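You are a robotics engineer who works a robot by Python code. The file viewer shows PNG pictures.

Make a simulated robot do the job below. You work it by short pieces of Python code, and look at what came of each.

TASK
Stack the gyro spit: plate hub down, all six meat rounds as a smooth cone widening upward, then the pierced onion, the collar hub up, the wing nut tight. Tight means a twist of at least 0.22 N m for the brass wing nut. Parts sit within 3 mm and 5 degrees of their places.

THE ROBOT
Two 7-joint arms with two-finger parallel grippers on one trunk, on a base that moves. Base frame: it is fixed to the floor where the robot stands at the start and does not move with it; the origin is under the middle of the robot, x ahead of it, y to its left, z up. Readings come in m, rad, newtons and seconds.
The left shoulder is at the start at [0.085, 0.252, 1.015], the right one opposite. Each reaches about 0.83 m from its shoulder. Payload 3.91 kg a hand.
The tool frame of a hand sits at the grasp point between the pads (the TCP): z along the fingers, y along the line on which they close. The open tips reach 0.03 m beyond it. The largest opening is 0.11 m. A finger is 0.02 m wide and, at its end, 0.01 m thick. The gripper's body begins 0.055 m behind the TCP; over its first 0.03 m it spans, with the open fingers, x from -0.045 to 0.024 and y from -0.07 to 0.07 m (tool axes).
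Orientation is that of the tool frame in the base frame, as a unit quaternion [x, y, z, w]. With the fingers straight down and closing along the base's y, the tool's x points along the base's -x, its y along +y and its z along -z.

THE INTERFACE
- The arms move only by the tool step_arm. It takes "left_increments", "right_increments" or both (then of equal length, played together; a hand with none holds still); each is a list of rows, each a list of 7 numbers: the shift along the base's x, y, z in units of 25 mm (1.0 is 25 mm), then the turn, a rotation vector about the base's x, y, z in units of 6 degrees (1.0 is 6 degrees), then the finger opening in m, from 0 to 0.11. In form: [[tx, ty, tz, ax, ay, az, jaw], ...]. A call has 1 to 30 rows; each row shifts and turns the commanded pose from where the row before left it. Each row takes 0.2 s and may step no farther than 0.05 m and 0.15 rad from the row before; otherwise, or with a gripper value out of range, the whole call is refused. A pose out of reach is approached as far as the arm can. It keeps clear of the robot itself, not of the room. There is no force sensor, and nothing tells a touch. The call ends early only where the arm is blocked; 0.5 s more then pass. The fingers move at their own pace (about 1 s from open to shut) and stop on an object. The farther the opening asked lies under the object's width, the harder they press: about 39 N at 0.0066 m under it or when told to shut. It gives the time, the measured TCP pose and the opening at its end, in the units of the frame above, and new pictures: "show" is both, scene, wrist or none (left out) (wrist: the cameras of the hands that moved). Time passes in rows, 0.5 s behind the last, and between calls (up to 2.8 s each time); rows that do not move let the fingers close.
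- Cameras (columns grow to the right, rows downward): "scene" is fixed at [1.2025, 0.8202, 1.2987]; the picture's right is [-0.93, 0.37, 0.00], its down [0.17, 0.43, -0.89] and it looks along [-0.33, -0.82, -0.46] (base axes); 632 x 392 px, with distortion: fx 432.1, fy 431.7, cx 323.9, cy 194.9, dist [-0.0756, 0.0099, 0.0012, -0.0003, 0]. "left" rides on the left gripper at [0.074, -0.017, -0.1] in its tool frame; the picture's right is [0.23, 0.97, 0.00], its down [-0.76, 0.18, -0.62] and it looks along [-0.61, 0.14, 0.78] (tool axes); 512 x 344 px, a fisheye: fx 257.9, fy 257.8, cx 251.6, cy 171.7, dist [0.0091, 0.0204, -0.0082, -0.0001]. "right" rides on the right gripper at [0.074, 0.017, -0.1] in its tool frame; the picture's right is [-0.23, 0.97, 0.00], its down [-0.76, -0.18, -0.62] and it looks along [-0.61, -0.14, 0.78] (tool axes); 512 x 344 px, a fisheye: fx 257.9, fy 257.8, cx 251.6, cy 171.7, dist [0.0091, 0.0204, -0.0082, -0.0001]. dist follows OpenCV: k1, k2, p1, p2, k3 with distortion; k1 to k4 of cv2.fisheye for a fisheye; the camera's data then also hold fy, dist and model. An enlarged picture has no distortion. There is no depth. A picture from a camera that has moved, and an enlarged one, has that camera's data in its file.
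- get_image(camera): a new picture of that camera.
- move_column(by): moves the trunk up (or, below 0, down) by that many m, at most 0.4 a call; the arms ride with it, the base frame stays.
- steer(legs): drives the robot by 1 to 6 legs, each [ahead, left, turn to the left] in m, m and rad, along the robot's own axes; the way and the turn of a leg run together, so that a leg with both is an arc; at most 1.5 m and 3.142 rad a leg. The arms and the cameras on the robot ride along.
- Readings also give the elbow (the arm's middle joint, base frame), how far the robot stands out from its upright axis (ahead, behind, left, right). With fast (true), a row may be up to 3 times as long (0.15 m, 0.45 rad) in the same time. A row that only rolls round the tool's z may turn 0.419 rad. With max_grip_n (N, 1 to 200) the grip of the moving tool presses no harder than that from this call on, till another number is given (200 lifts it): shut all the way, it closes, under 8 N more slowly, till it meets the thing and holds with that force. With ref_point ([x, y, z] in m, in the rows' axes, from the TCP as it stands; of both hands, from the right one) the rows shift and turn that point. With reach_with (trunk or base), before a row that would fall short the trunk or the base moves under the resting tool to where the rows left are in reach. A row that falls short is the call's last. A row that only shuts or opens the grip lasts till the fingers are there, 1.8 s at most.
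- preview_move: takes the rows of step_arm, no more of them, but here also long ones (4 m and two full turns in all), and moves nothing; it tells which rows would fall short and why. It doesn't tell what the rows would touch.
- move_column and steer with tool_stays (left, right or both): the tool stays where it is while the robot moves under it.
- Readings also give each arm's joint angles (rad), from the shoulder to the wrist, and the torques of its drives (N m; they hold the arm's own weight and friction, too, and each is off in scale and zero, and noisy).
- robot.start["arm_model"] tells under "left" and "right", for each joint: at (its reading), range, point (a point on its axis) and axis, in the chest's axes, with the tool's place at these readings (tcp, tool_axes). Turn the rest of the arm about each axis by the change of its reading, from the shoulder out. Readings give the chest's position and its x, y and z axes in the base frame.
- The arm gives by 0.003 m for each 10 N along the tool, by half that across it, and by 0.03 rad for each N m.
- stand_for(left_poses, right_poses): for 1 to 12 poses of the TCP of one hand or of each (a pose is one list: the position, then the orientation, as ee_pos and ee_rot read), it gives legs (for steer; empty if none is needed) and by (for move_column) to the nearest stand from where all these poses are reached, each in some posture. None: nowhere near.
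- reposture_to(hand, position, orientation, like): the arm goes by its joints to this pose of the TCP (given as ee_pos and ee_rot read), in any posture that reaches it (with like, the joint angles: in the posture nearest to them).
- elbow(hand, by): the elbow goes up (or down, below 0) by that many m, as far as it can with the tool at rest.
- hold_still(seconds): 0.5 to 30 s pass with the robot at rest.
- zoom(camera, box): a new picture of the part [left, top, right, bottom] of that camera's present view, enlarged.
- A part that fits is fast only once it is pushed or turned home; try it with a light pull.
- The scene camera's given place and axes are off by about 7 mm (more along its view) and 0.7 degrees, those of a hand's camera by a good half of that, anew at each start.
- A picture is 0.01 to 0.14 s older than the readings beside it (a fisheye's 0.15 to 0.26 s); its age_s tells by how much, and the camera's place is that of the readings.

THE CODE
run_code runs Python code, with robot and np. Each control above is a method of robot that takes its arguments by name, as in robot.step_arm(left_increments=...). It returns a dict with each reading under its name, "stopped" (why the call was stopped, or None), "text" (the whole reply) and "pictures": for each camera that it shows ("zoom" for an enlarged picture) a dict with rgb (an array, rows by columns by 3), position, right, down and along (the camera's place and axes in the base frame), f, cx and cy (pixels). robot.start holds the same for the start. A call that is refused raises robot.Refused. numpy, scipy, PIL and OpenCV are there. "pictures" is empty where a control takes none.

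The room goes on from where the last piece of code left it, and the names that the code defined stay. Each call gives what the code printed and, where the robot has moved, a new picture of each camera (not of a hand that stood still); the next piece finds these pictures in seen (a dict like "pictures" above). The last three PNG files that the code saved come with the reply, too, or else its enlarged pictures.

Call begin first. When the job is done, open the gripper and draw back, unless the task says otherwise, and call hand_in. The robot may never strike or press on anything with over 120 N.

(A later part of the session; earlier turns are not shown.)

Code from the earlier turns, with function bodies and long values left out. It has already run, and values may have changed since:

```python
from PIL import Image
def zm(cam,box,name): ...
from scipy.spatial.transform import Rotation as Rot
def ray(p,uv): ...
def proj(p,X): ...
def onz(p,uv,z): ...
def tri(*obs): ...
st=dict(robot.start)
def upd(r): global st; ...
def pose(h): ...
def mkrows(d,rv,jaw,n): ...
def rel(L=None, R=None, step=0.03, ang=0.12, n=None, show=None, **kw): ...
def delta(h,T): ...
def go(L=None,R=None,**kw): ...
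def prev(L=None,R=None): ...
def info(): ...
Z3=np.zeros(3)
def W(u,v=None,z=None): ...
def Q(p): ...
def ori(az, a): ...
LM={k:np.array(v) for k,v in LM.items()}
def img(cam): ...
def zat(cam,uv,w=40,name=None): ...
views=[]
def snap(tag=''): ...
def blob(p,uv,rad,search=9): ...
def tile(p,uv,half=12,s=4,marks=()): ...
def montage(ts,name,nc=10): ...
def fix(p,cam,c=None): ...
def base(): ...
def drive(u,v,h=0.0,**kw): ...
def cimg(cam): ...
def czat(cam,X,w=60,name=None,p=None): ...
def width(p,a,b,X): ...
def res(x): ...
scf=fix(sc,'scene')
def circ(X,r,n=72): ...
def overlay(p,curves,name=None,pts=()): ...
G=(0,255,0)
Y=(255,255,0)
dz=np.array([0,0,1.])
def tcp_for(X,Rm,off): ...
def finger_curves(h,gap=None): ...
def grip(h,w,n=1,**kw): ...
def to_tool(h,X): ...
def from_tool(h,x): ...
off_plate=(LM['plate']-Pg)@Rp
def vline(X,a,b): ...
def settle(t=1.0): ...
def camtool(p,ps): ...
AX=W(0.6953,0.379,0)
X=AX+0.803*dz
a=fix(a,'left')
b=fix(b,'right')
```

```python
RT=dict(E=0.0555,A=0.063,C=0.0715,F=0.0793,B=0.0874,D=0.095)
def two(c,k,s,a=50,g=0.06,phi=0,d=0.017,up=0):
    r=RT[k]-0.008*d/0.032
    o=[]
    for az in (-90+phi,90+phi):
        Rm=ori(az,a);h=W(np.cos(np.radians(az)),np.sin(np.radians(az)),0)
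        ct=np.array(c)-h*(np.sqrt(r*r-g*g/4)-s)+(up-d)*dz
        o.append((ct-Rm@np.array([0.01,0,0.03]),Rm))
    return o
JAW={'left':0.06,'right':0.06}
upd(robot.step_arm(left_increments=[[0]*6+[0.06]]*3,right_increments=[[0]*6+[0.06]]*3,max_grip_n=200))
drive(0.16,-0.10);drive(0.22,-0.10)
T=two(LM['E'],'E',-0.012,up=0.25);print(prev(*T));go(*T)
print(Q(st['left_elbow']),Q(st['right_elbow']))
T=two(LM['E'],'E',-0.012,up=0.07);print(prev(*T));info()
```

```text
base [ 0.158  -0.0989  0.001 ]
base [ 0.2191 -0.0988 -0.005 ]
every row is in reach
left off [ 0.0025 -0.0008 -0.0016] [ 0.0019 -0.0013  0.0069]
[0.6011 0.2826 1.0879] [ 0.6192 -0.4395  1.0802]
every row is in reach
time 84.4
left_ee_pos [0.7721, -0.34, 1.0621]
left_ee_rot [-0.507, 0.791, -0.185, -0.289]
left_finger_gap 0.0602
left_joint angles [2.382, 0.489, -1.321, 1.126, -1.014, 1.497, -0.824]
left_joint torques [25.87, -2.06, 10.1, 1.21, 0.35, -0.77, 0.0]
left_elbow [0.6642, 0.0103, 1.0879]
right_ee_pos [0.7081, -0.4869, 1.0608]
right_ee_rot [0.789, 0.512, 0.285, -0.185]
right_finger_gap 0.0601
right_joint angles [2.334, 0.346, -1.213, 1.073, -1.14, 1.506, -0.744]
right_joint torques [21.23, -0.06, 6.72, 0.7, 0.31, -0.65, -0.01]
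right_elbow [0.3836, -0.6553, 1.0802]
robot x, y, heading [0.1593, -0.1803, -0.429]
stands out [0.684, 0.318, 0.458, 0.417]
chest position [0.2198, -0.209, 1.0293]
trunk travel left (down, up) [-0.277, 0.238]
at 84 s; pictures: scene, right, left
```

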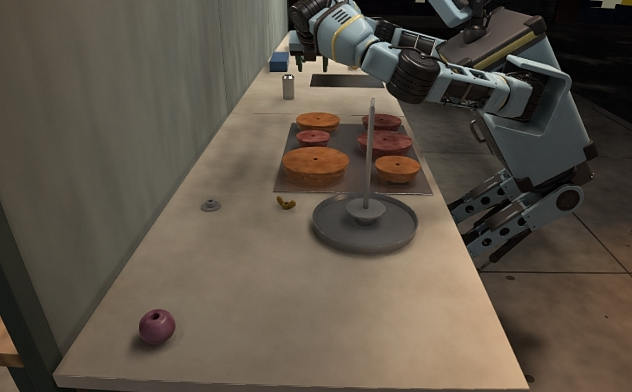

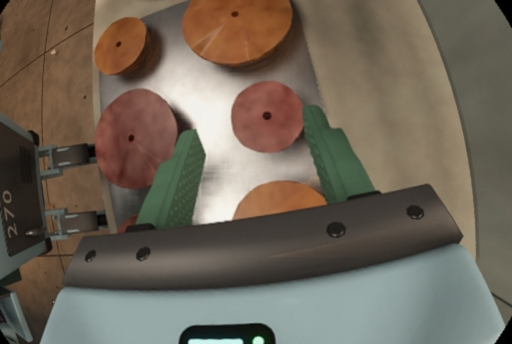

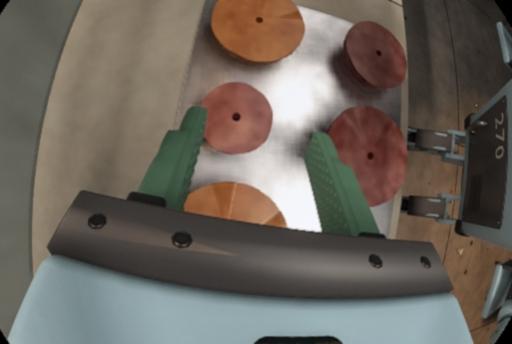

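```python
STACK=[(0.806,0.046)]
def clear(h='left'):
    p,Rm=pose(h);wr=p-0.19*Rm[:,2];el=np.array(st[h+'_elbow'])
    ch=np.array(st['chest position']);ax=np.array(st['chest axes'])
    sh=ch+0.02*ax[0]+(0.252 if h=='left' else -0.252)*ax[1]
    P=[AX+z*dz for z in np.linspace(0.8,1.063,28)]
    for z,r in STACK: P+=list(circ(AX+z*dz,r,24))
    P=np.array(P);o=[]
    for a,b in ((sh,el),(el,wr),(wr,p-0.07*Rm[:,2])):
        t=np.clip((P-a)@(b-a)/((b-a)@(b-a)),0,1);o.append(np.linalg.norm(P-a-t[:,None]*(b-a),axis=1).min())
    return np.round(o,3)
for up in (0.19,0.13,0.07):
    go(*two(LM['E'],'E',-0.012,up=up),step=0.015);print(clear(),Q(st['left_elbow']))
    if clear().min()<0.10: break
settle(0.5)
def holes(k,X,name='z1.png',w=200):
    o=[];ims=[]
    for h in ('left','right'):
        p=cimg(h);d=np.linalg.norm(X-p['position']);b=blob(p,proj(p,X),258*0.0066/d,search=14)
        if b is not None: o.append((p,b))
        else: print('no hole',h)
        ims.append(p)
    if len(o)==2:
        Xn,e=tri(*o);print(k,'hole',Q(Xn),e,[Q(onz(p,b,X[2])) for p,b in o])
    else: Xn=onz(*o[0],X[2]) if o else X;print(k,'single',Q(Xn))
    out=[]
    for h,p in zip(('left','right'),ims):
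        z=czat(h,Xn,w,p=p);out.append(overlay(z,[(circ(Xn,RT[k]),G),(circ(Xn,0.0067),G),(circ(Xn-0.032*dz,RT[k]-0.008),Y)]+finger_curves(h)))
    Image.fromarray(np.hstack(out)).save(name)
    return Xn
Xe=holes('E',LM['E'])
```

```text
[0.125 0.121 0.301] [0.6013 0.2965 1.0631]
[0.122 0.116 0.293] [0.5971 0.3066 1.0331]
[0.121 0.115 0.291] [0.5969 0.3083 1.0033]
E hole [ 0.8471 -0.0719  0.8109] [array([0.8, 0.2]), array([ 0.8, -0.1])] [array([ 0.8478, -0.0718,  0.811 ]), array([ 0.8465, -0.0719,  0.811 ])]
at 89 s; pictures: scene, right, left, z1.png
```

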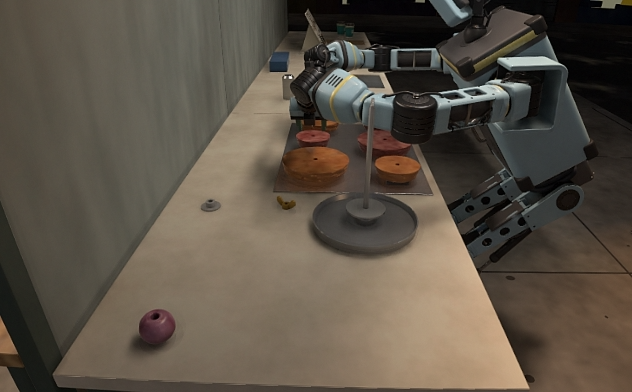

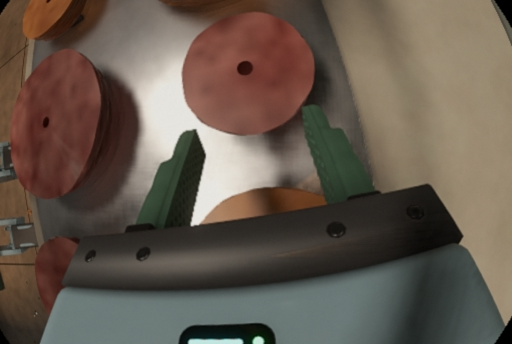

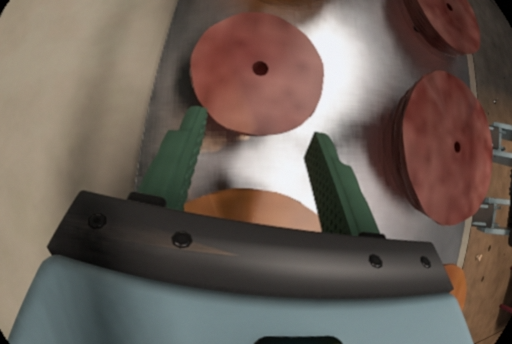

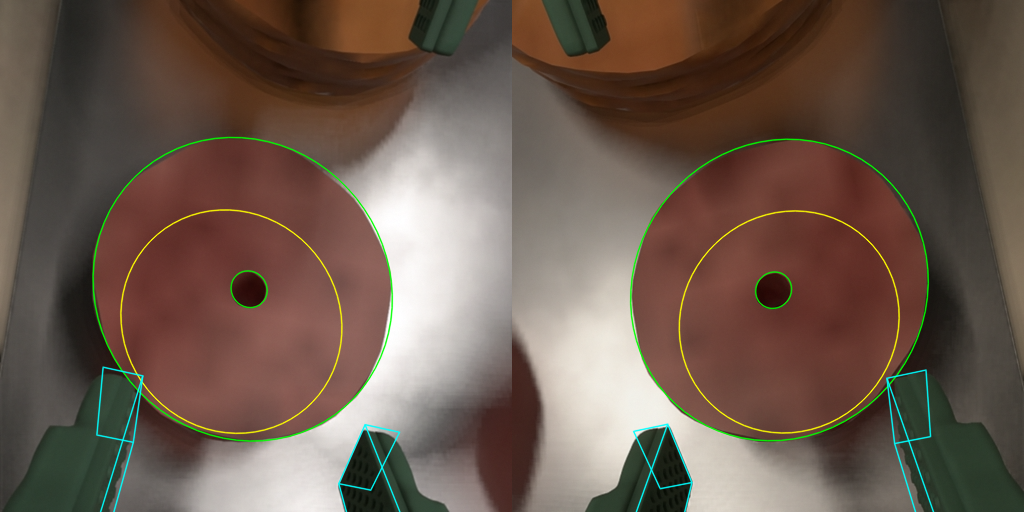

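```python
CT={}
for h in ('left','right'):
    a=[camtool(v['p'],v['pose']) for v in views if v['cam']==h]
    CT[h]=(np.mean([x[0] for x in a],0),Rot.from_rotvec(np.mean([x[1] for x in a],0)).as_matrix())
def cpose(h,p=None):
    p=p or img(h);M=np.stack([p['right'],p['down'],p['along']],1);u,_,vt=np.linalg.svd(M)
    Rm=u@vt@CT[h][1].T
    return p['position']-Rm@CT[h][0],Rm
RT['E']=0.055;LM['E']=Xe
kw=dict(a=50,g=0.06,phi=2,d=0.015)
go(*two(Xe,'E',-0.010,up=0.025,**kw),step=0.012)
settle(0.5)
go(*two(Xe,'E',-0.009,up=0.006,**kw),step=0.006)
T=two(Xe,'E',-0.005,**kw);go(*T,step=0.004);settle(0.5)
for h,t in zip(('left','right'),T): print(h,Q(pose(h)[0]-t[0]),Q(cpose(h)[0]-t[0]),st[h+'_joint torques'])
print(clear())
Xn=holes('E',Xe,w=230)
b=czat('scene',Xe,90,p=scf,name='z2.png')
```

```text
left [0.0004 0.0007 0.0014] [0.0003 0.0004 0.0009] [25.17, -0.44, 12.11, 1.74, 0.39, -0.62, -0.05]
right [-0.0005  0.      0.0003] [0.0009 0.0006 0.0003] [21.38, 0.15, 7.26, 2.18, 0.45, -0.48, -0.07]
[0.119 0.113 0.291]
E hole [ 0.8474 -0.0716  0.8102] [array([-1.3, -0.3]), array([-1.3,  0.2])] [array([ 0.8468, -0.0712,  0.8109]), array([ 0.8483, -0.0721,  0.8109])]
at 93 s; pictures: scene, right, left, z1.png, z2.png
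```

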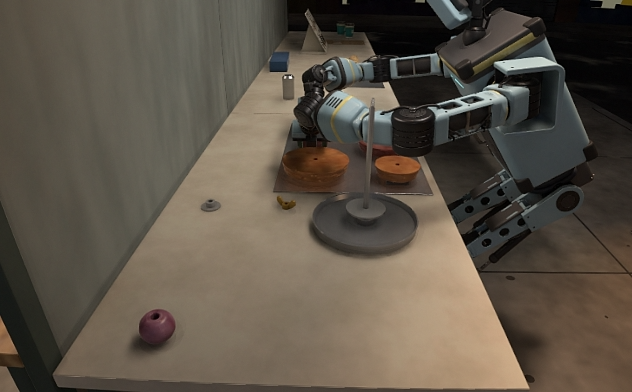

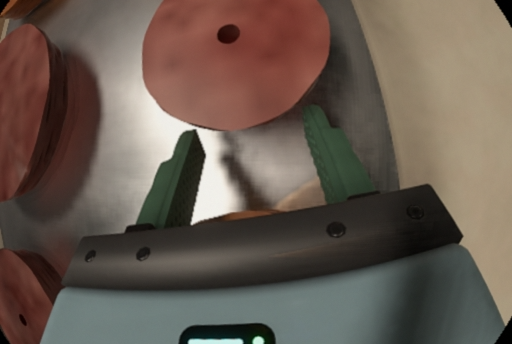

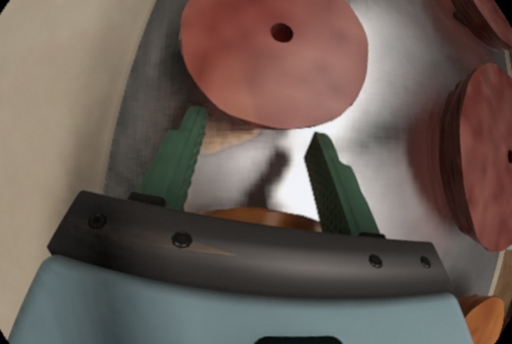

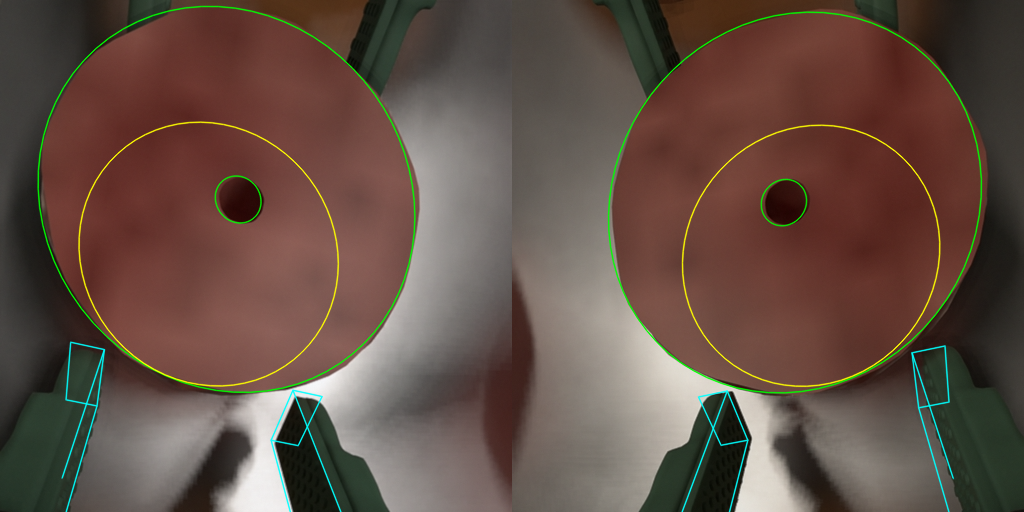

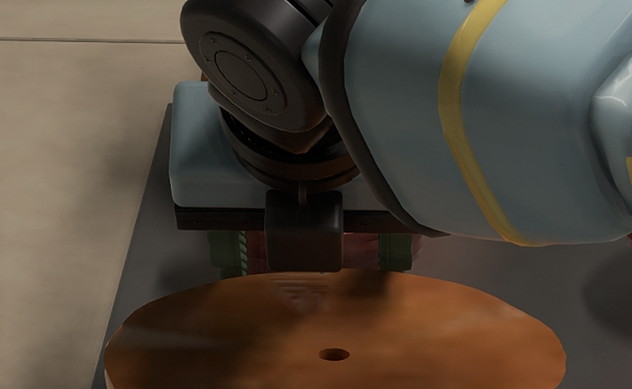

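```python
AM=robot.start['arm_model']
def fk(h,q=None,r=None):
    r=r or st;m=AM[h];q=np.array(r[h+'_joint angles'] if q is None else q)
    A=np.array(r['chest axes']).T;u,_,vt=np.linalg.svd(A);Rm=u@vt;t=np.array(r['chest position'],float)
    pts=[];axs=[]
    for i in range(7):
        p=np.array(m['point'][i]);a=np.array(m['axis'][i]);a=a/np.linalg.norm(a)
        pts.append(Rm@p+t);axs.append(Rm@a)
        Ri=Rot.from_rotvec(a*(q[i]-m['at'][i])).as_matrix()
        t=t+Rm@(p-Ri@p);Rm=Rm@Ri
    return Rm@np.array(m['tcp'])+t,Rm@np.array(m['tool_axes']).T,np.array(pts),np.array(axs)
SIG=np.array([1.0,1.0,0.7,0.5,0.15,0.15,0.08])
def force(h,tau0,off=(0.01,0,0.03)):
    # force that the hand exerts, in counter axes
    p,Rm,pts,axs=fk(h);p=p+Rm@np.array(off)
    J=np.cross(axs,p-pts);dt=np.array(st[h+'_joint torques'])-tau0
    return Q(np.linalg.lstsq(J/SIG[:,None],dt/SIG,rcond=None)[0])
def taus(): return {h:np.array(st[h+'_joint torques']) for h in ('left','right')}
def report(t0):
    print('sep %.4f'%np.linalg.norm(pose('left')[0]-pose('right')[0]),'z %.4f %.4f'%(pose('left')[0][2],pose('right')[0][2]),'gap',st['left_finger_gap'],st['right_finger_gap'],'F',np.round(force('left',t0['left']),1),np.round(force('right',t0['right']),1))
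def squeeze(s,phi=0,n=3):
    hl=W(np.cos(np.radians(-90+phi)),np.sin(np.radians(-90+phi)),0)
    return rel((hl*s,Z3),(-hl*s,Z3),n=n)
print(fk('left')[0]-pose('left')[0])
t0=taus();report(t0)
for i in range(4):
    r=squeeze(0.00225,2);report(t0)
    if r['stopped']: break
settle(1.0);report(t0)
```

```text
[ 0.0002  0.0001 -0.0004]
sep 0.1476 z 0.8139 0.8128 gap 0.0602 0.0601 F [0. 0. 0.] [0. 0. 0.]
sep 0.1425 z 0.8120 0.8126 gap 0.0602 0.0601 F [-0.  -0.5 -0.5] [ 0.7  0.1 -0.3]
sep 0.1383 z 0.8118 0.8123 gap 0.0602 0.0601 F [ 0.6 -0.5 -0.6] [ 0.6  1.  -0.9]
sep 0.1363 z 0.8132 0.8121 gap 0.0605 0.0601 F [-0.2 -5.3 -1.5] [ 1.6  5.3 -1. ]
sep 0.1359 z 0.8132 0.8122 gap 0.0605 0.0602 F [ 0.2 -7.2 -1.4] [ 2.2  9.1 -1.2]
sep 0.1356 z 0.8133 0.8122 gap 0.0603 0.0602 F [ 1.  -8.8 -1.9] [ 1.9  8.9 -0.6]
at 98 s; pictures: scene, right, left
```

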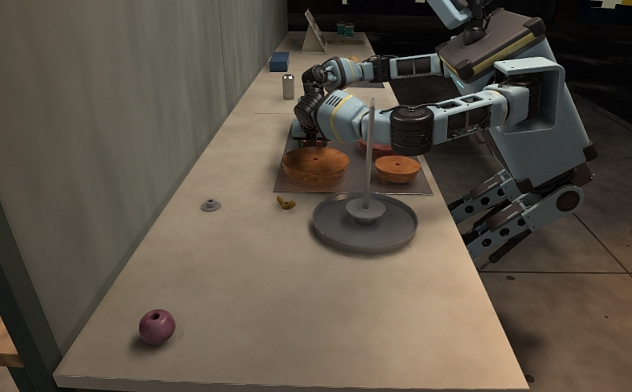

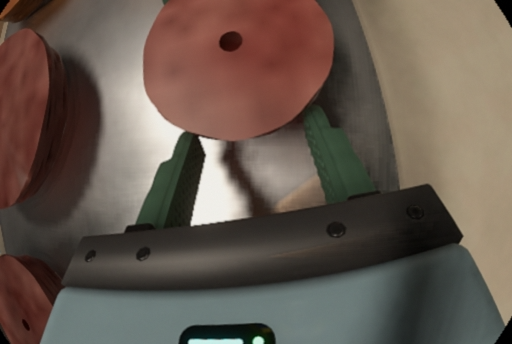

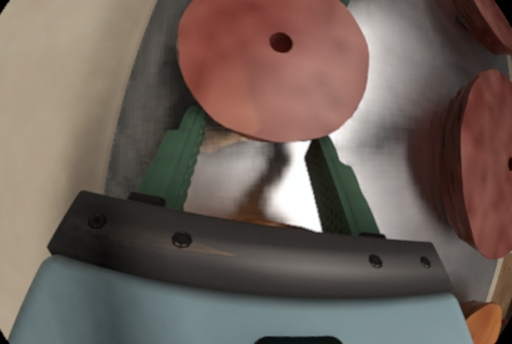

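```python
squeeze(0.003,2);settle(0.5);report(t0)
def both(d,rv=Z3,**kw): return rel((np.array(d),rv),(np.array(d),rv),**kw)
both(0.015*dz,step=0.003);settle(1.0);report(t0)
Xn=holes('E',Xe+0.015*dz,w=230)
```

```text
sep 0.1341 z 0.8118 0.8126 gap 0.0599 0.0607 F [  2.1 -14.5  -1.5] [ 1.6 13.5 -0.6]
sep 0.1336 z 0.8279 0.8278 gap 0.0599 0.0607 F [  2.3 -14.5  -1. ] [ 1.2 13.6  0.8]
E hole [ 0.8484 -0.0717  0.8256] [array([-1.8, -0.4]), array([-1.8,  0.3])] [array([ 0.8475, -0.0716,  0.8259]), array([ 0.8495, -0.072 ,  0.8259])]
at 102 s; pictures: scene, right, left, z1.png
```

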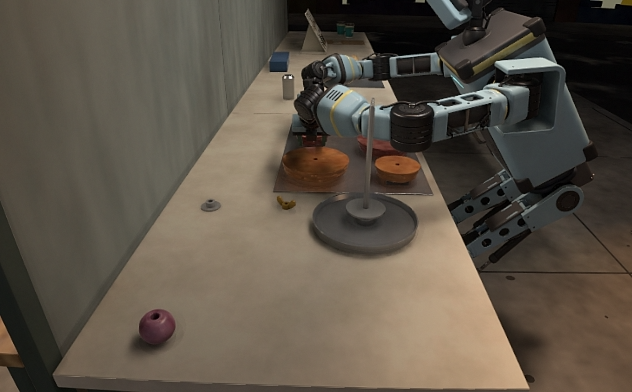

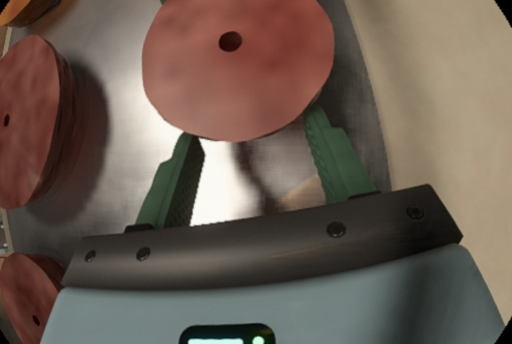

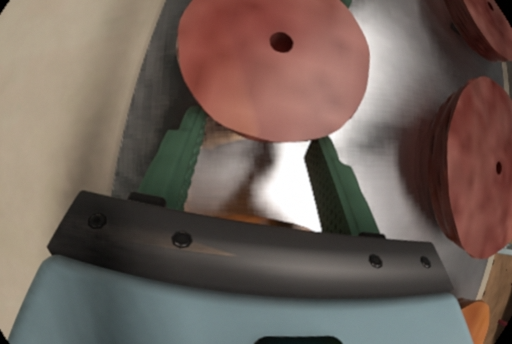

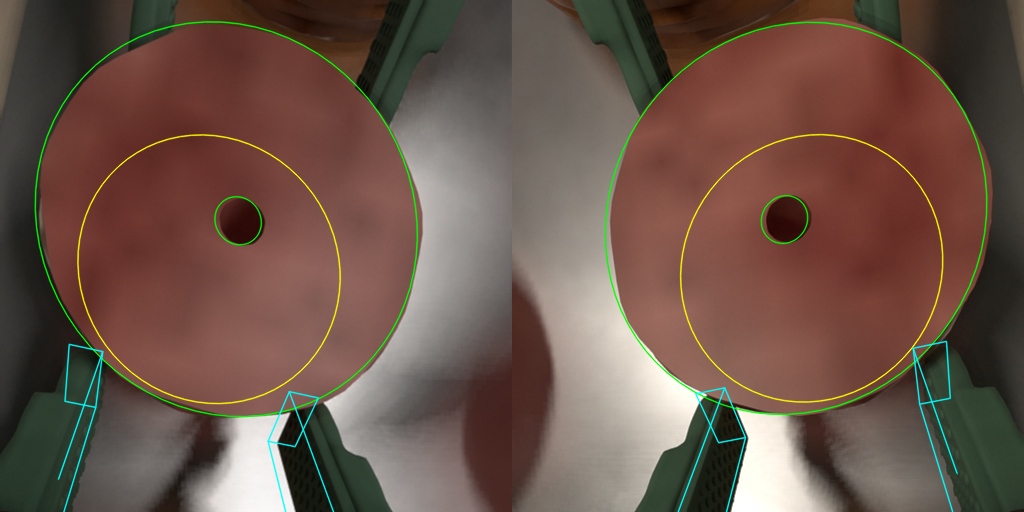

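```python
squeeze(0.001,2)
r=upd(robot.steer(legs=[[-0.015,0,0]]));report(t0);print(base())
settle(0.5);report(t0)
both(0.005*dz,step=0.003);report(t0)
```

```text
sep 0.1318 z 0.8273 0.8277 gap 0.0602 0.0607 F [  3.3 -15.7  -0.6] [ 0.7 14.5  0.9]
[ 0.1997 -0.098  -0.001 ]
sep 0.1318 z 0.8275 0.8278 gap 0.0602 0.0607 F [  3.2 -15.2  -0.8] [ 0.3 14.6  0.7]
sep 0.1322 z 0.8320 0.8318 gap 0.0602 0.0607 F [  2.3 -15.   -0.3] [ 0.6 14.   1.3]
at 105 s; pictures: scene, right, left
```

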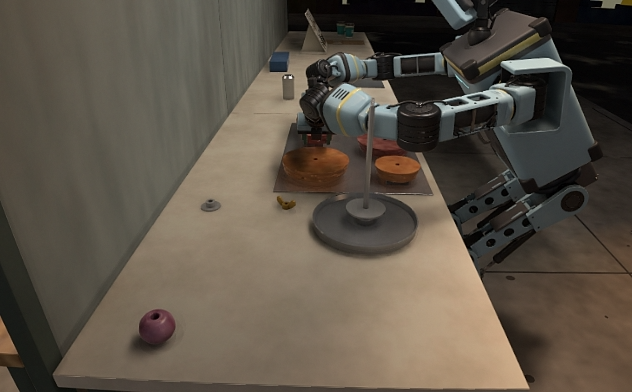

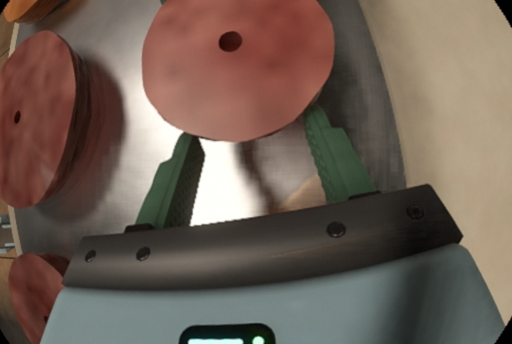

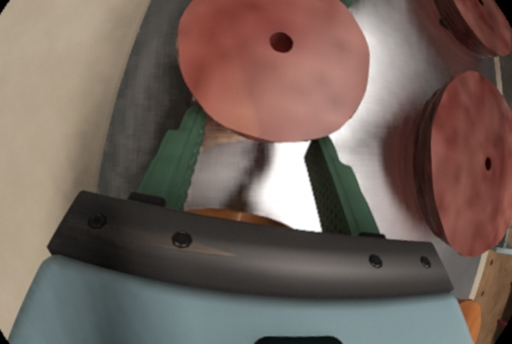

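```python
def carry(steps,t0,step=0.01,minc=0.10):
    for d in steps:
        r=both(W(d),step=step);report(t0);c=clear();print('  clear',c)
        if r['stopped'] or c.min()<minc: print('HALT');return False
    return True
carry([(0,0,0.06),(0,0,0.08),(0,0,0.08),(-0.04,0,0.06),(-0.05,0,0.03),(-0.05,0,0)],t0)
info()
```

```text
sep 0.1328 z 0.8918 0.8922 gap 0.0603 0.0608 F [  3.  -15.9  -0.1] [ 0.3 13.9  1.7]
  clear [0.131 0.125 0.294]
sep 0.1337 z 0.9715 0.9731 gap 0.0603 0.0608 F [  3.3 -16.7  -0.2] [ 1.3 15.3  1.1]
  clear [0.131 0.127 0.3  ]
sep 0.1342 z 1.0536 1.0523 gap 0.0604 0.0609 F [  4.  -18.3  -1.5] [ 1.6 14.3  1.4]
  clear [0.15  0.149 0.325]
sep 0.1338 z 1.1141 1.1120 gap 0.0608 0.0609 F [  4.1 -20.5  -1.4] [ 2.5 17.   0.5]
  clear [0.161 0.161 0.342]
sep 0.1318 z 1.1452 1.1429 gap 0.0608 0.0609 F [  6.3 -21.9  -1.4] [ 1.  16.6  1.8]
  clear [0.165 0.165 0.352]
sep 0.1327 z 1.1429 1.1419 gap 0.0608 0.0609 F [  5.9 -26.6  -1.5] [ 2.9 20.5  1.4]
  clear [0.176 0.176 0.35 ]
time 115.7
left_ee_pos [0.6279, -0.2897, 1.1429]
left_ee_rot [-0.529, 0.781, -0.188, -0.275]
left_finger_gap 0.0608
left_joint angles [2.594, 0.672, -1.281, 1.616, -0.911, 1.447, -0.377]
left_joint torques [20.66, -12.15, 11.3, 1.06, 1.26, -4.84, -0.01]
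left_elbow [0.6313, 0.0841, 1.135]
right_ee_pos [0.5765, -0.412, 1.1419]
right_ee_rot [0.785, 0.521, 0.279, -0.186]
right_finger_gap 0.0609
right_joint angles [2.471, 0.475, -1.114, 1.525, -1.04, 1.515, -0.335]
right_joint torques [18.13, -9.39, 7.57, 0.6, 1.22, -4.05, -0.05]
right_elbow [0.3287, -0.6766, 1.1132]
robot x, y, heading [0.1416, -0.1715, -0.425]
stands out [0.551, 0.319, 0.512, 0.459]
chest position [0.2063, -0.2033, 1.0248]
trunk travel left (down, up) [-0.275, 0.24]
at 116 s; pictures: scene, right, left
```

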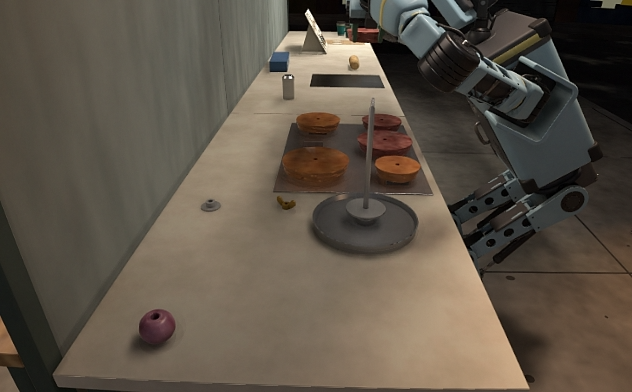

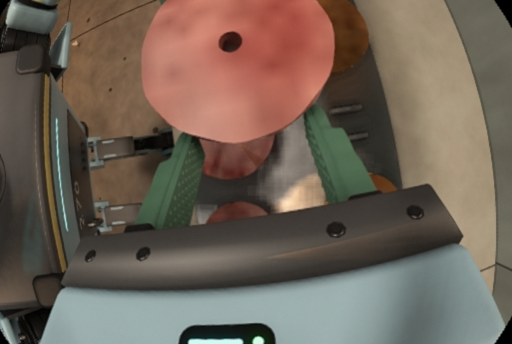

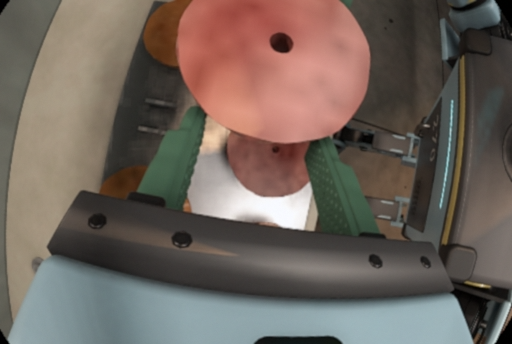

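```python
def mid(): return (pose('left')[0]+pose('right')[0])/2
offE=Q(Xn)-np.array([0,0,0])
drive(0.14,-0.098);report(t0)
drive(0.14,0.379);report(t0);settle(0.5)
def guess_hole(k,a=50,d=0.015):
    c=(from_tool('left',[0.01,0,0.03])+from_tool('right',[0.01,0,0.03]))/2
    return c+d*dz
Xh=holes('E',guess_hole('E'),w=230)
b=czat('scene',LM['tip']+0.03*dz,130,p=scf);overlay(b,[(circ(Xh,RT['E']),G),(circ(Xh-0.032*dz,RT['E']-0.008),Y),(circ(LM['tip'],0.003),Y)],'z2.png')
```

```text
base [ 0.1471 -0.0937 -0.002 ]
sep 0.1321 z 1.1436 1.1423 gap 0.0605 0.0611 F [  6.4 -26.5  -1.5] [ 2.  19.   1.6]
base [ 0.1367  0.3694 -0.004 ]
sep 0.1325 z 1.1433 1.1420 gap 0.0605 0.0611 F [  6.7 -27.1  -1.6] [ 2.2 18.9  1.8]
E hole [0.6279 0.3974 1.1413] [array([-1.7, -0.4]), array([-1.7,  0.3])] [array([0.6268, 0.3969, 1.1406]), array([0.6287, 0.3977, 1.1406])]
at 122 s; pictures: scene, right, left, z1.png, z2.png
```

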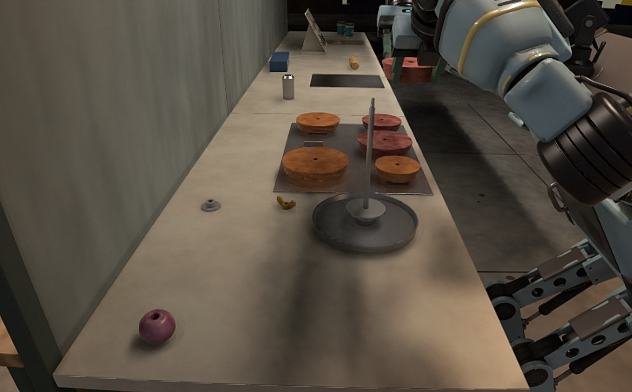

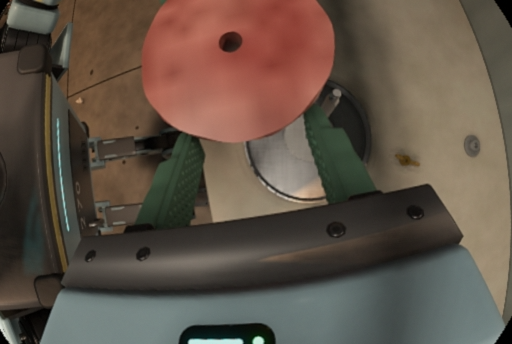

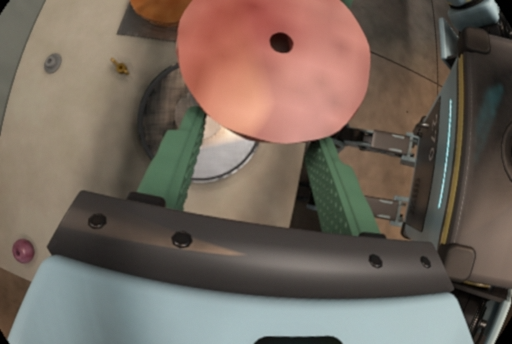

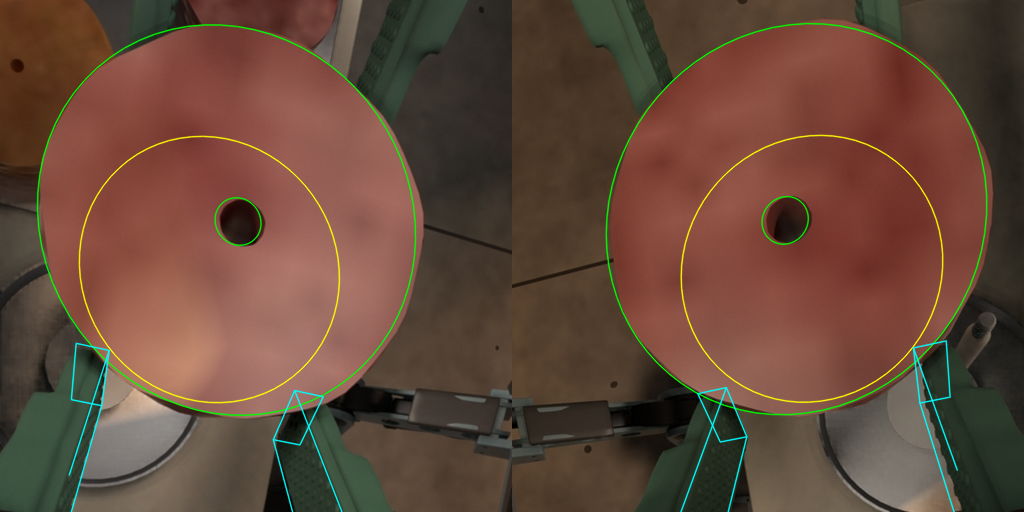

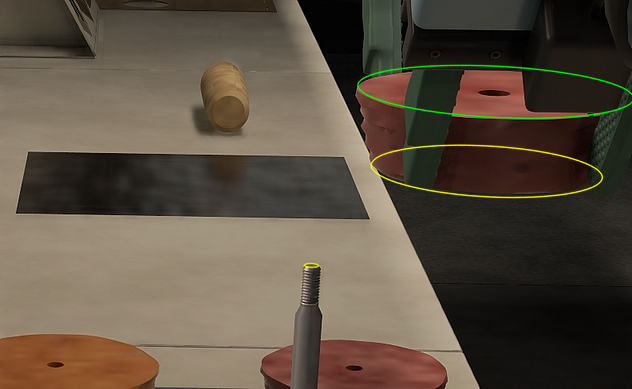

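```python
z=czat('right',LM['tip'],50);overlay(z,[(circ(LM['tip'],0.003),Y),(circ(LM['tip']-0.02*dz,0.004),Y)],'z3.png')
print('scene hole',proj(b,Xh))
TIP=AX+1.063*dz
d=TIP+0.042*dz-Xh
both(d*[1,1,0],step=0.01);both(d*[0,0,1],step=0.008);settle(0.5);report(t0)
Xh=holes('E',guess_hole('E'),w=230);print('err',Q(Xh-TIP))
b=czat('scene',TIP+0.02*dz,90,p=scf);overlay(b,[(circ(Xh,RT['E']),G),(circ(Xh,0.0067),G),(circ(Xh-0.032*dz,RT['E']-0.008),Y),(circ(TIP,0.003),Y)],'z2.png')
```

```text
scene hole [493.7946  89.7409]
sep 0.1339 z 1.1078 1.1064 gap 0.0604 0.061 F [  5.3 -23.   -1. ] [ 2.6 18.   1.3]
E hole [0.6951 0.3785 1.1037] [array([-3. , -0.6]), array([-3. ,  0.5])] [array([0.6936, 0.3793, 1.1051]), array([0.697 , 0.3775, 1.1051])]
err [-0.0002 -0.0005  0.0407]
at 126 s; pictures: scene, right, left, z3.png, z1.png, z2.png
```

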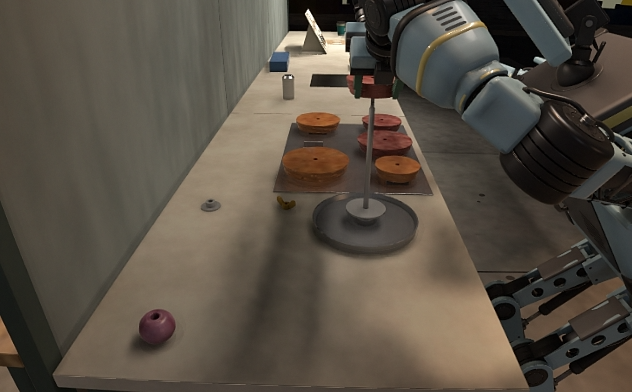

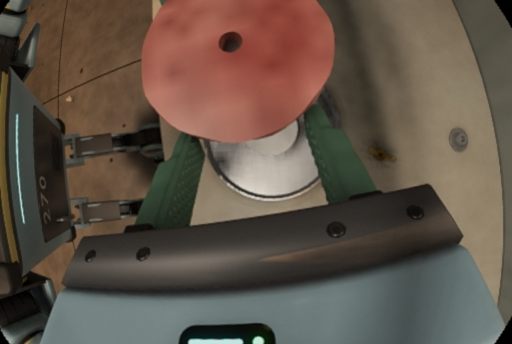

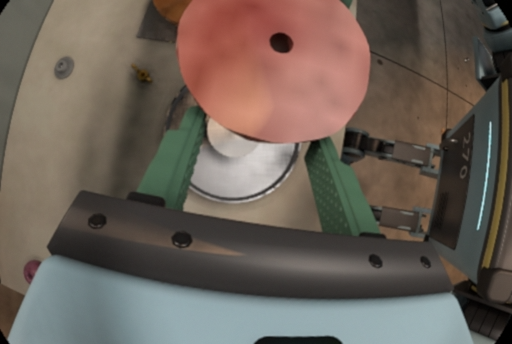

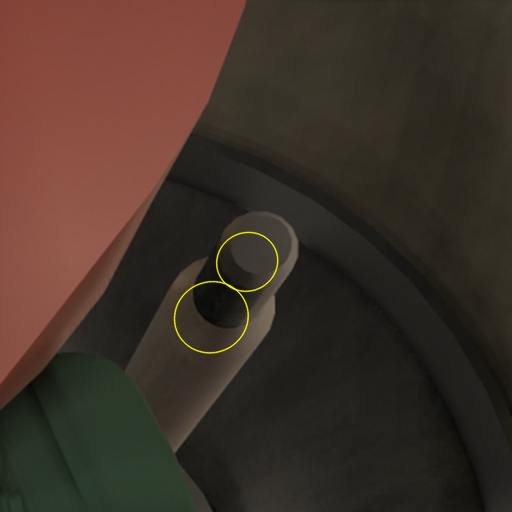

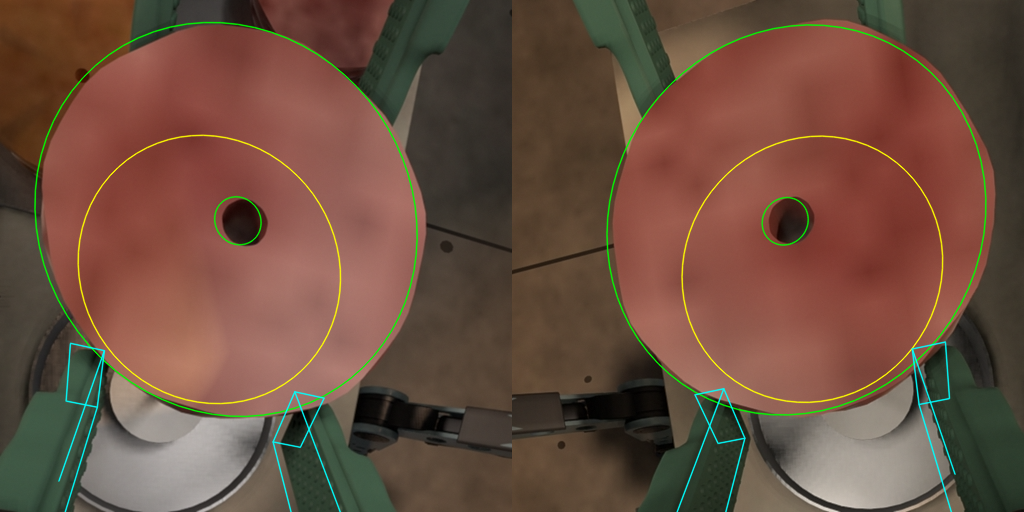

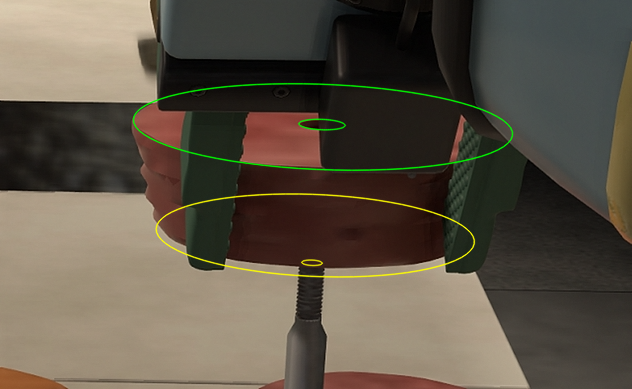

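```python
settle(0.5);t1=taus()
def lower(ds,t1,step=0.004,fz=9,fl=9):
    for d in ds:
        z0=mid()[2]
        r=both(-d*dz,step=step)
        F=force('left',t1['left'])+force('right',t1['right'])
        c=guess_hole('')
        print('c',Q(c-AX),'dz %.4f'%(mid()[2]-z0),'Fnet',np.round(F,1),'sep %.4f'%np.linalg.norm(pose('left')[0]-pose('right')[0]),'gap',st['left_finger_gap'],st['right_finger_gap'])
        if r['stopped'] or F[2]<-fz or np.hypot(F[0],F[1])>fl or mid()[2]-z0+d>0.003: print('HALT');return False
        t1=taus()
    return True
lower([0.008,0.008,0.008,0.008,0.008,0.008],t1)
a=czat('left',TIP,100);b=czat('right',TIP,100);Image.fromarray(np.hstack([a['rgb'],b['rgb']])).save('z1.png')
```

```text
c [-0.0008 -0.0007  1.0958] dz -0.0093 Fnet [-0.6  0.5  0.8] sep 0.1330 gap 0.0604 0.061
c [-0.0008 -0.0004  1.0883] dz -0.0075 Fnet [ 0.7  0.2 -0. ] sep 0.1327 gap 0.0604 0.061
c [-0.0003 -0.0003  1.0803] dz -0.0080 Fnet [-1.  -0.8  0.6] sep 0.1325 gap 0.0604 0.061
c [-0.0009  0.0002  1.073 ] dz -0.0074 Fnet [0.3 0.2 0.4] sep 0.1324 gap 0.0604 0.061
c [-0.0009  0.0009  1.0641] dz -0.0089 Fnet [-0.1 -1.9 -1.2] sep 0.1338 gap 0.0604 0.061
c [-0.0004  0.0008  1.0566] dz -0.0075 Fnet [-0.  -0.3  1.8] sep 0.1328 gap 0.0604 0.061
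at 131 s; pictures: scene, right, left, z1.png
```

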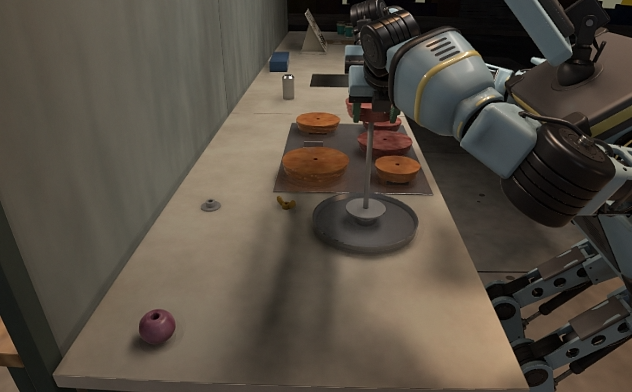

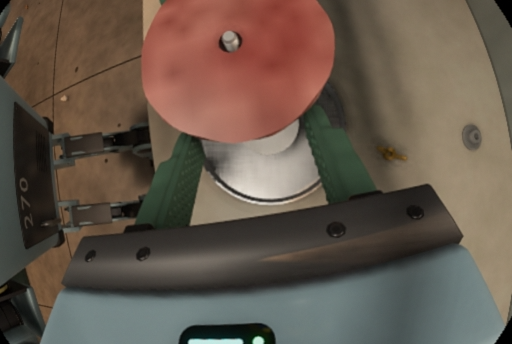

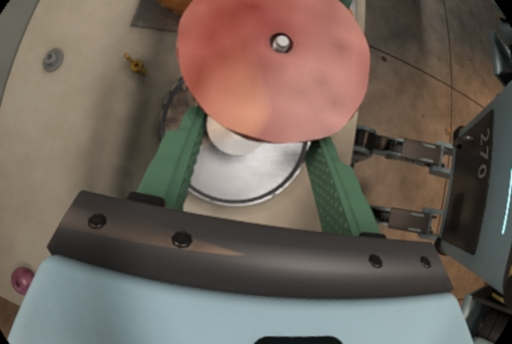

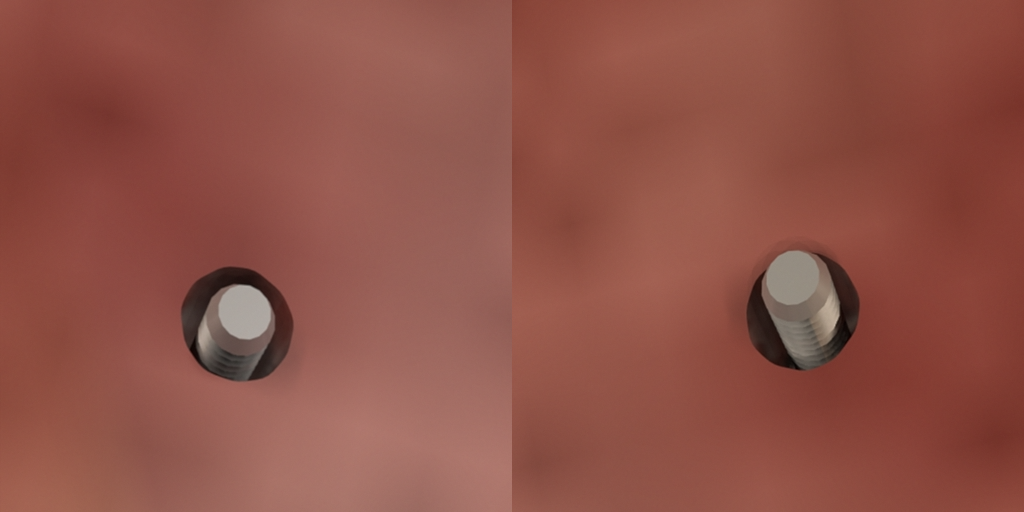

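```python
both(W(0,0.0007,0),n=1)
ok=lower([0.02,0.03,0.04,0.04,0.04,0.04],taus(),step=0.005)
if ok:
    settle(0.5);z=guess_hole('')[2];print(z)
    t1=taus()
    for i in range(5):
        both(-0.003*dz,n=2)
        F=force('left',t1['left'])+force('right',t1['right']);print(guess_hole('')[2],np.round(F,1))
        if F[2]<-3: break
b=czat('scene',AX+0.82*dz,110,p=scf,name='z2.png')
```

```text
c [0.     0.0003 1.036 ] dz -0.0205 Fnet [ 0.5 -0.8 -0.1] sep 0.1325 gap 0.0605 0.0614
c [-0.0003  0.0008  1.0057] dz -0.0302 Fnet [-0.4 -0.9  0.4] sep 0.1329 gap 0.0605 0.0614
c [-0.0001  0.0021  0.966 ] dz -0.0398 Fnet [-1.2  0.2  0.5] sep 0.1335 gap 0.0605 0.0614
c [-0.0006  0.0005  0.9253] dz -0.0407 Fnet [-0.4  1.5  0.7] sep 0.1326 gap 0.0605 0.0614
c [-0.     -0.0003  0.8854] dz -0.0399 Fnet [-1.2  0.6  2. ] sep 0.1338 gap 0.061 0.0614
c [-0.0008  0.0009  0.8448] dz -0.0405 Fnet [-1.4 -0.5 -1.9] sep 0.1328 gap 0.061 0.0614
0.8447815940056925
0.8429158198078485 [ 1.2  0.4 -0.1]
0.8391120494807323 [ 0.3  0.3 -0.3]
0.8369925995852211 [ 0.3  0.7 -0.1]
0.836914563954115 [  1.1  -0.7 -10.3]
at 145 s; pictures: scene, right, left, z2.png
```

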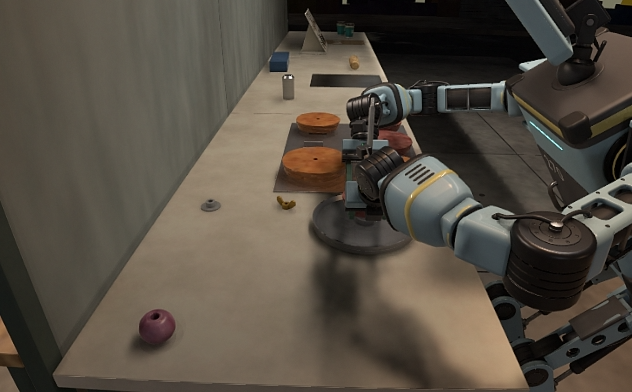

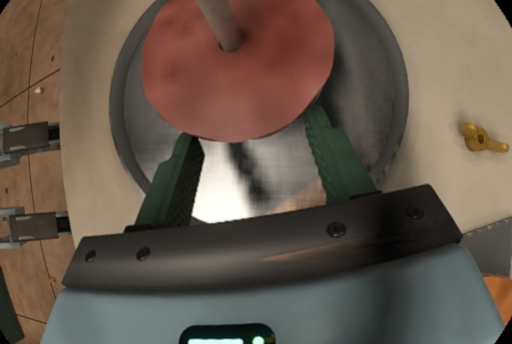

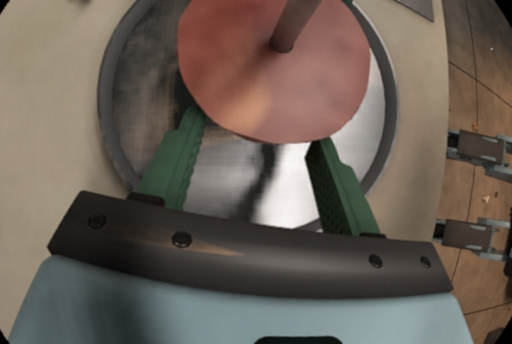

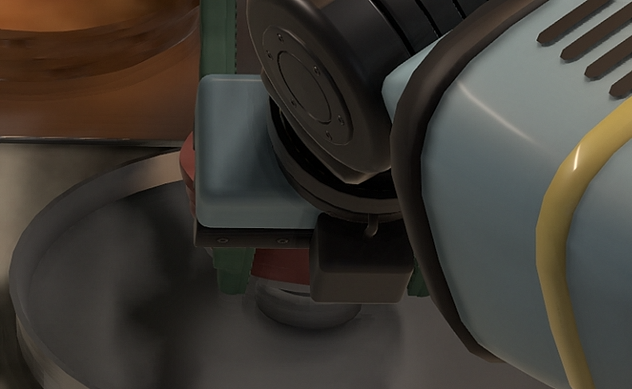

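```python
both(0.001*dz,n=1)
squeeze(-0.010,2,n=5);squeeze(-0.02,2,n=3)
both(0.10*dz,step=0.02);settle(0.5)
STACK.append((0.837,0.055))
X=AX+0.837*dz
ims=[overlay(czat(h,X,170),[(circ(X,RT['E']),G)]) for h in ('left','right')];Image.fromarray(np.hstack(ims)).save('z1.png')
go((W(0.62,0.50,1.14),ori(-90,50)),(W(0.62,0.26,1.14),ori(90,50)))
b=czat('scene',AX+0.82*dz,90,p=scf);overlay(b,[(circ(X,RT['E']),G)],'z2.png');print(Q(pose('left')[0]),Q(pose('right')[0]))
```

```text
[0.621  0.5013 1.1402] [0.62   0.2604 1.1394]
at 152 s; pictures: scene, right, left, z1.png, z2.png
```

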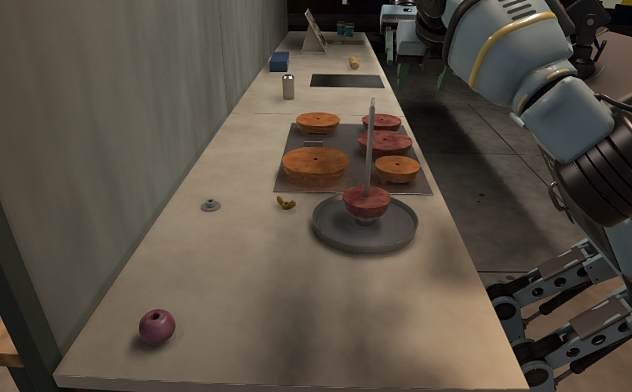

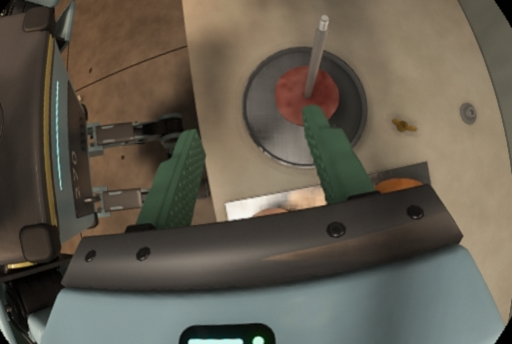

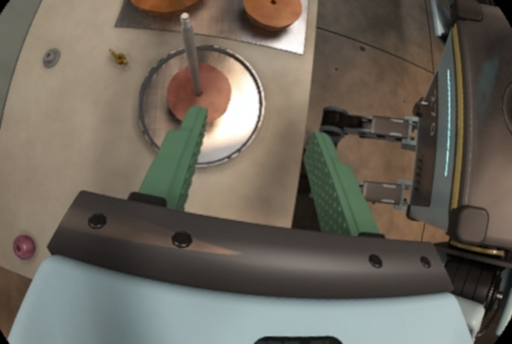

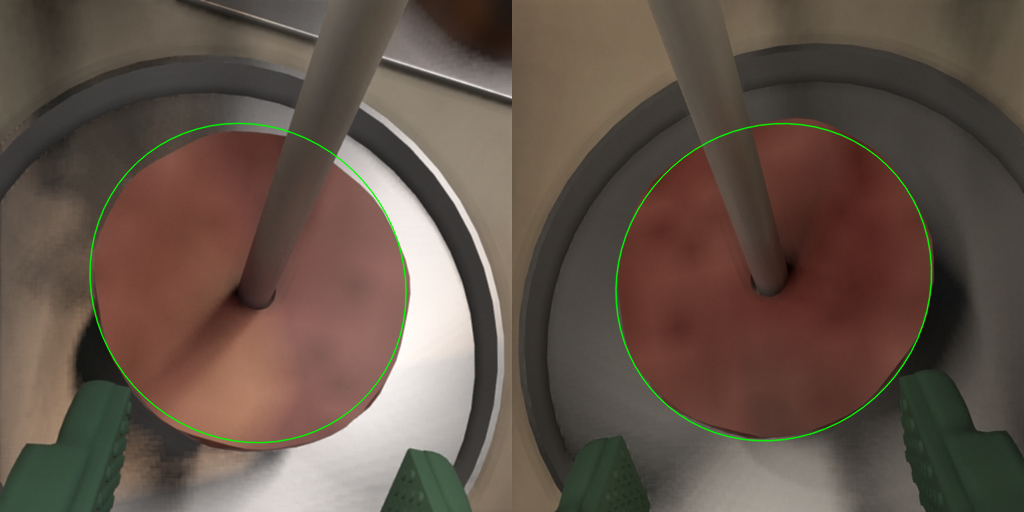

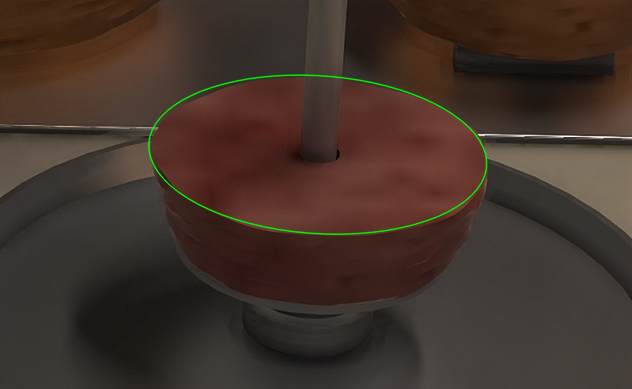

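```python
settle(0.5)
def tipview(name='z3.png'):
    zs=[czat(h,TIP,44) for h in ('left','right')]
    Image.fromarray(np.hstack([overlay(z,[(circ(TIP,0.003),Y)]) for z in zs])).save(name);return zs
tz=tipview()
def setjaw(g):
    JAW['left']=JAW['right']=g
    upd(robot.step_arm(left_increments=[[0]*6+[g]]*3,right_increments=[[0]*6+[g]]*3))
setjaw(0.07)
drive(0.08,0.379);drive(0.08,0.11)
k='A';kw=dict(a=50,g=0.07,phi=20,d=0.015)
T=two(LM[k],k,-0.012,up=0.33,**kw);print(prev(*T));go(*T);print(clear())
print(prev(*two(LM[k],k,-0.012,up=0.0,**kw)))
for up in (0.23,0.15,0.07):
    go(*two(LM[k],k,-0.012,up=up,**kw),step=0.02);print(clear(),Q(st['left_elbow']))
    if clear().min()<0.10: break
settle(0.5)
Xk=holes(k,LM[k])
```

```text
base [ 0.079   0.3793 -0.002 ]
base [0.0852 0.1116 0.005 ]
every row is in reach
[0.362 0.276 0.231]
every row is in reach
[0.374 0.214 0.188] [0.3929 0.5961 1.0942]
[0.379 0.184 0.178] [0.3917 0.6055 1.0583]
[0.379 0.174 0.165] [0.3901 0.6134 1.0234]
A hole [0.5961 0.1382 0.8103] [array([-0.9, -0.2]), array([-0.9,  0.1])] [array([0.5953, 0.1383, 0.811 ]), array([0.597 , 0.1381, 0.811 ])]
at 164 s; pictures: scene, right, left, z3.png, z1.png
```

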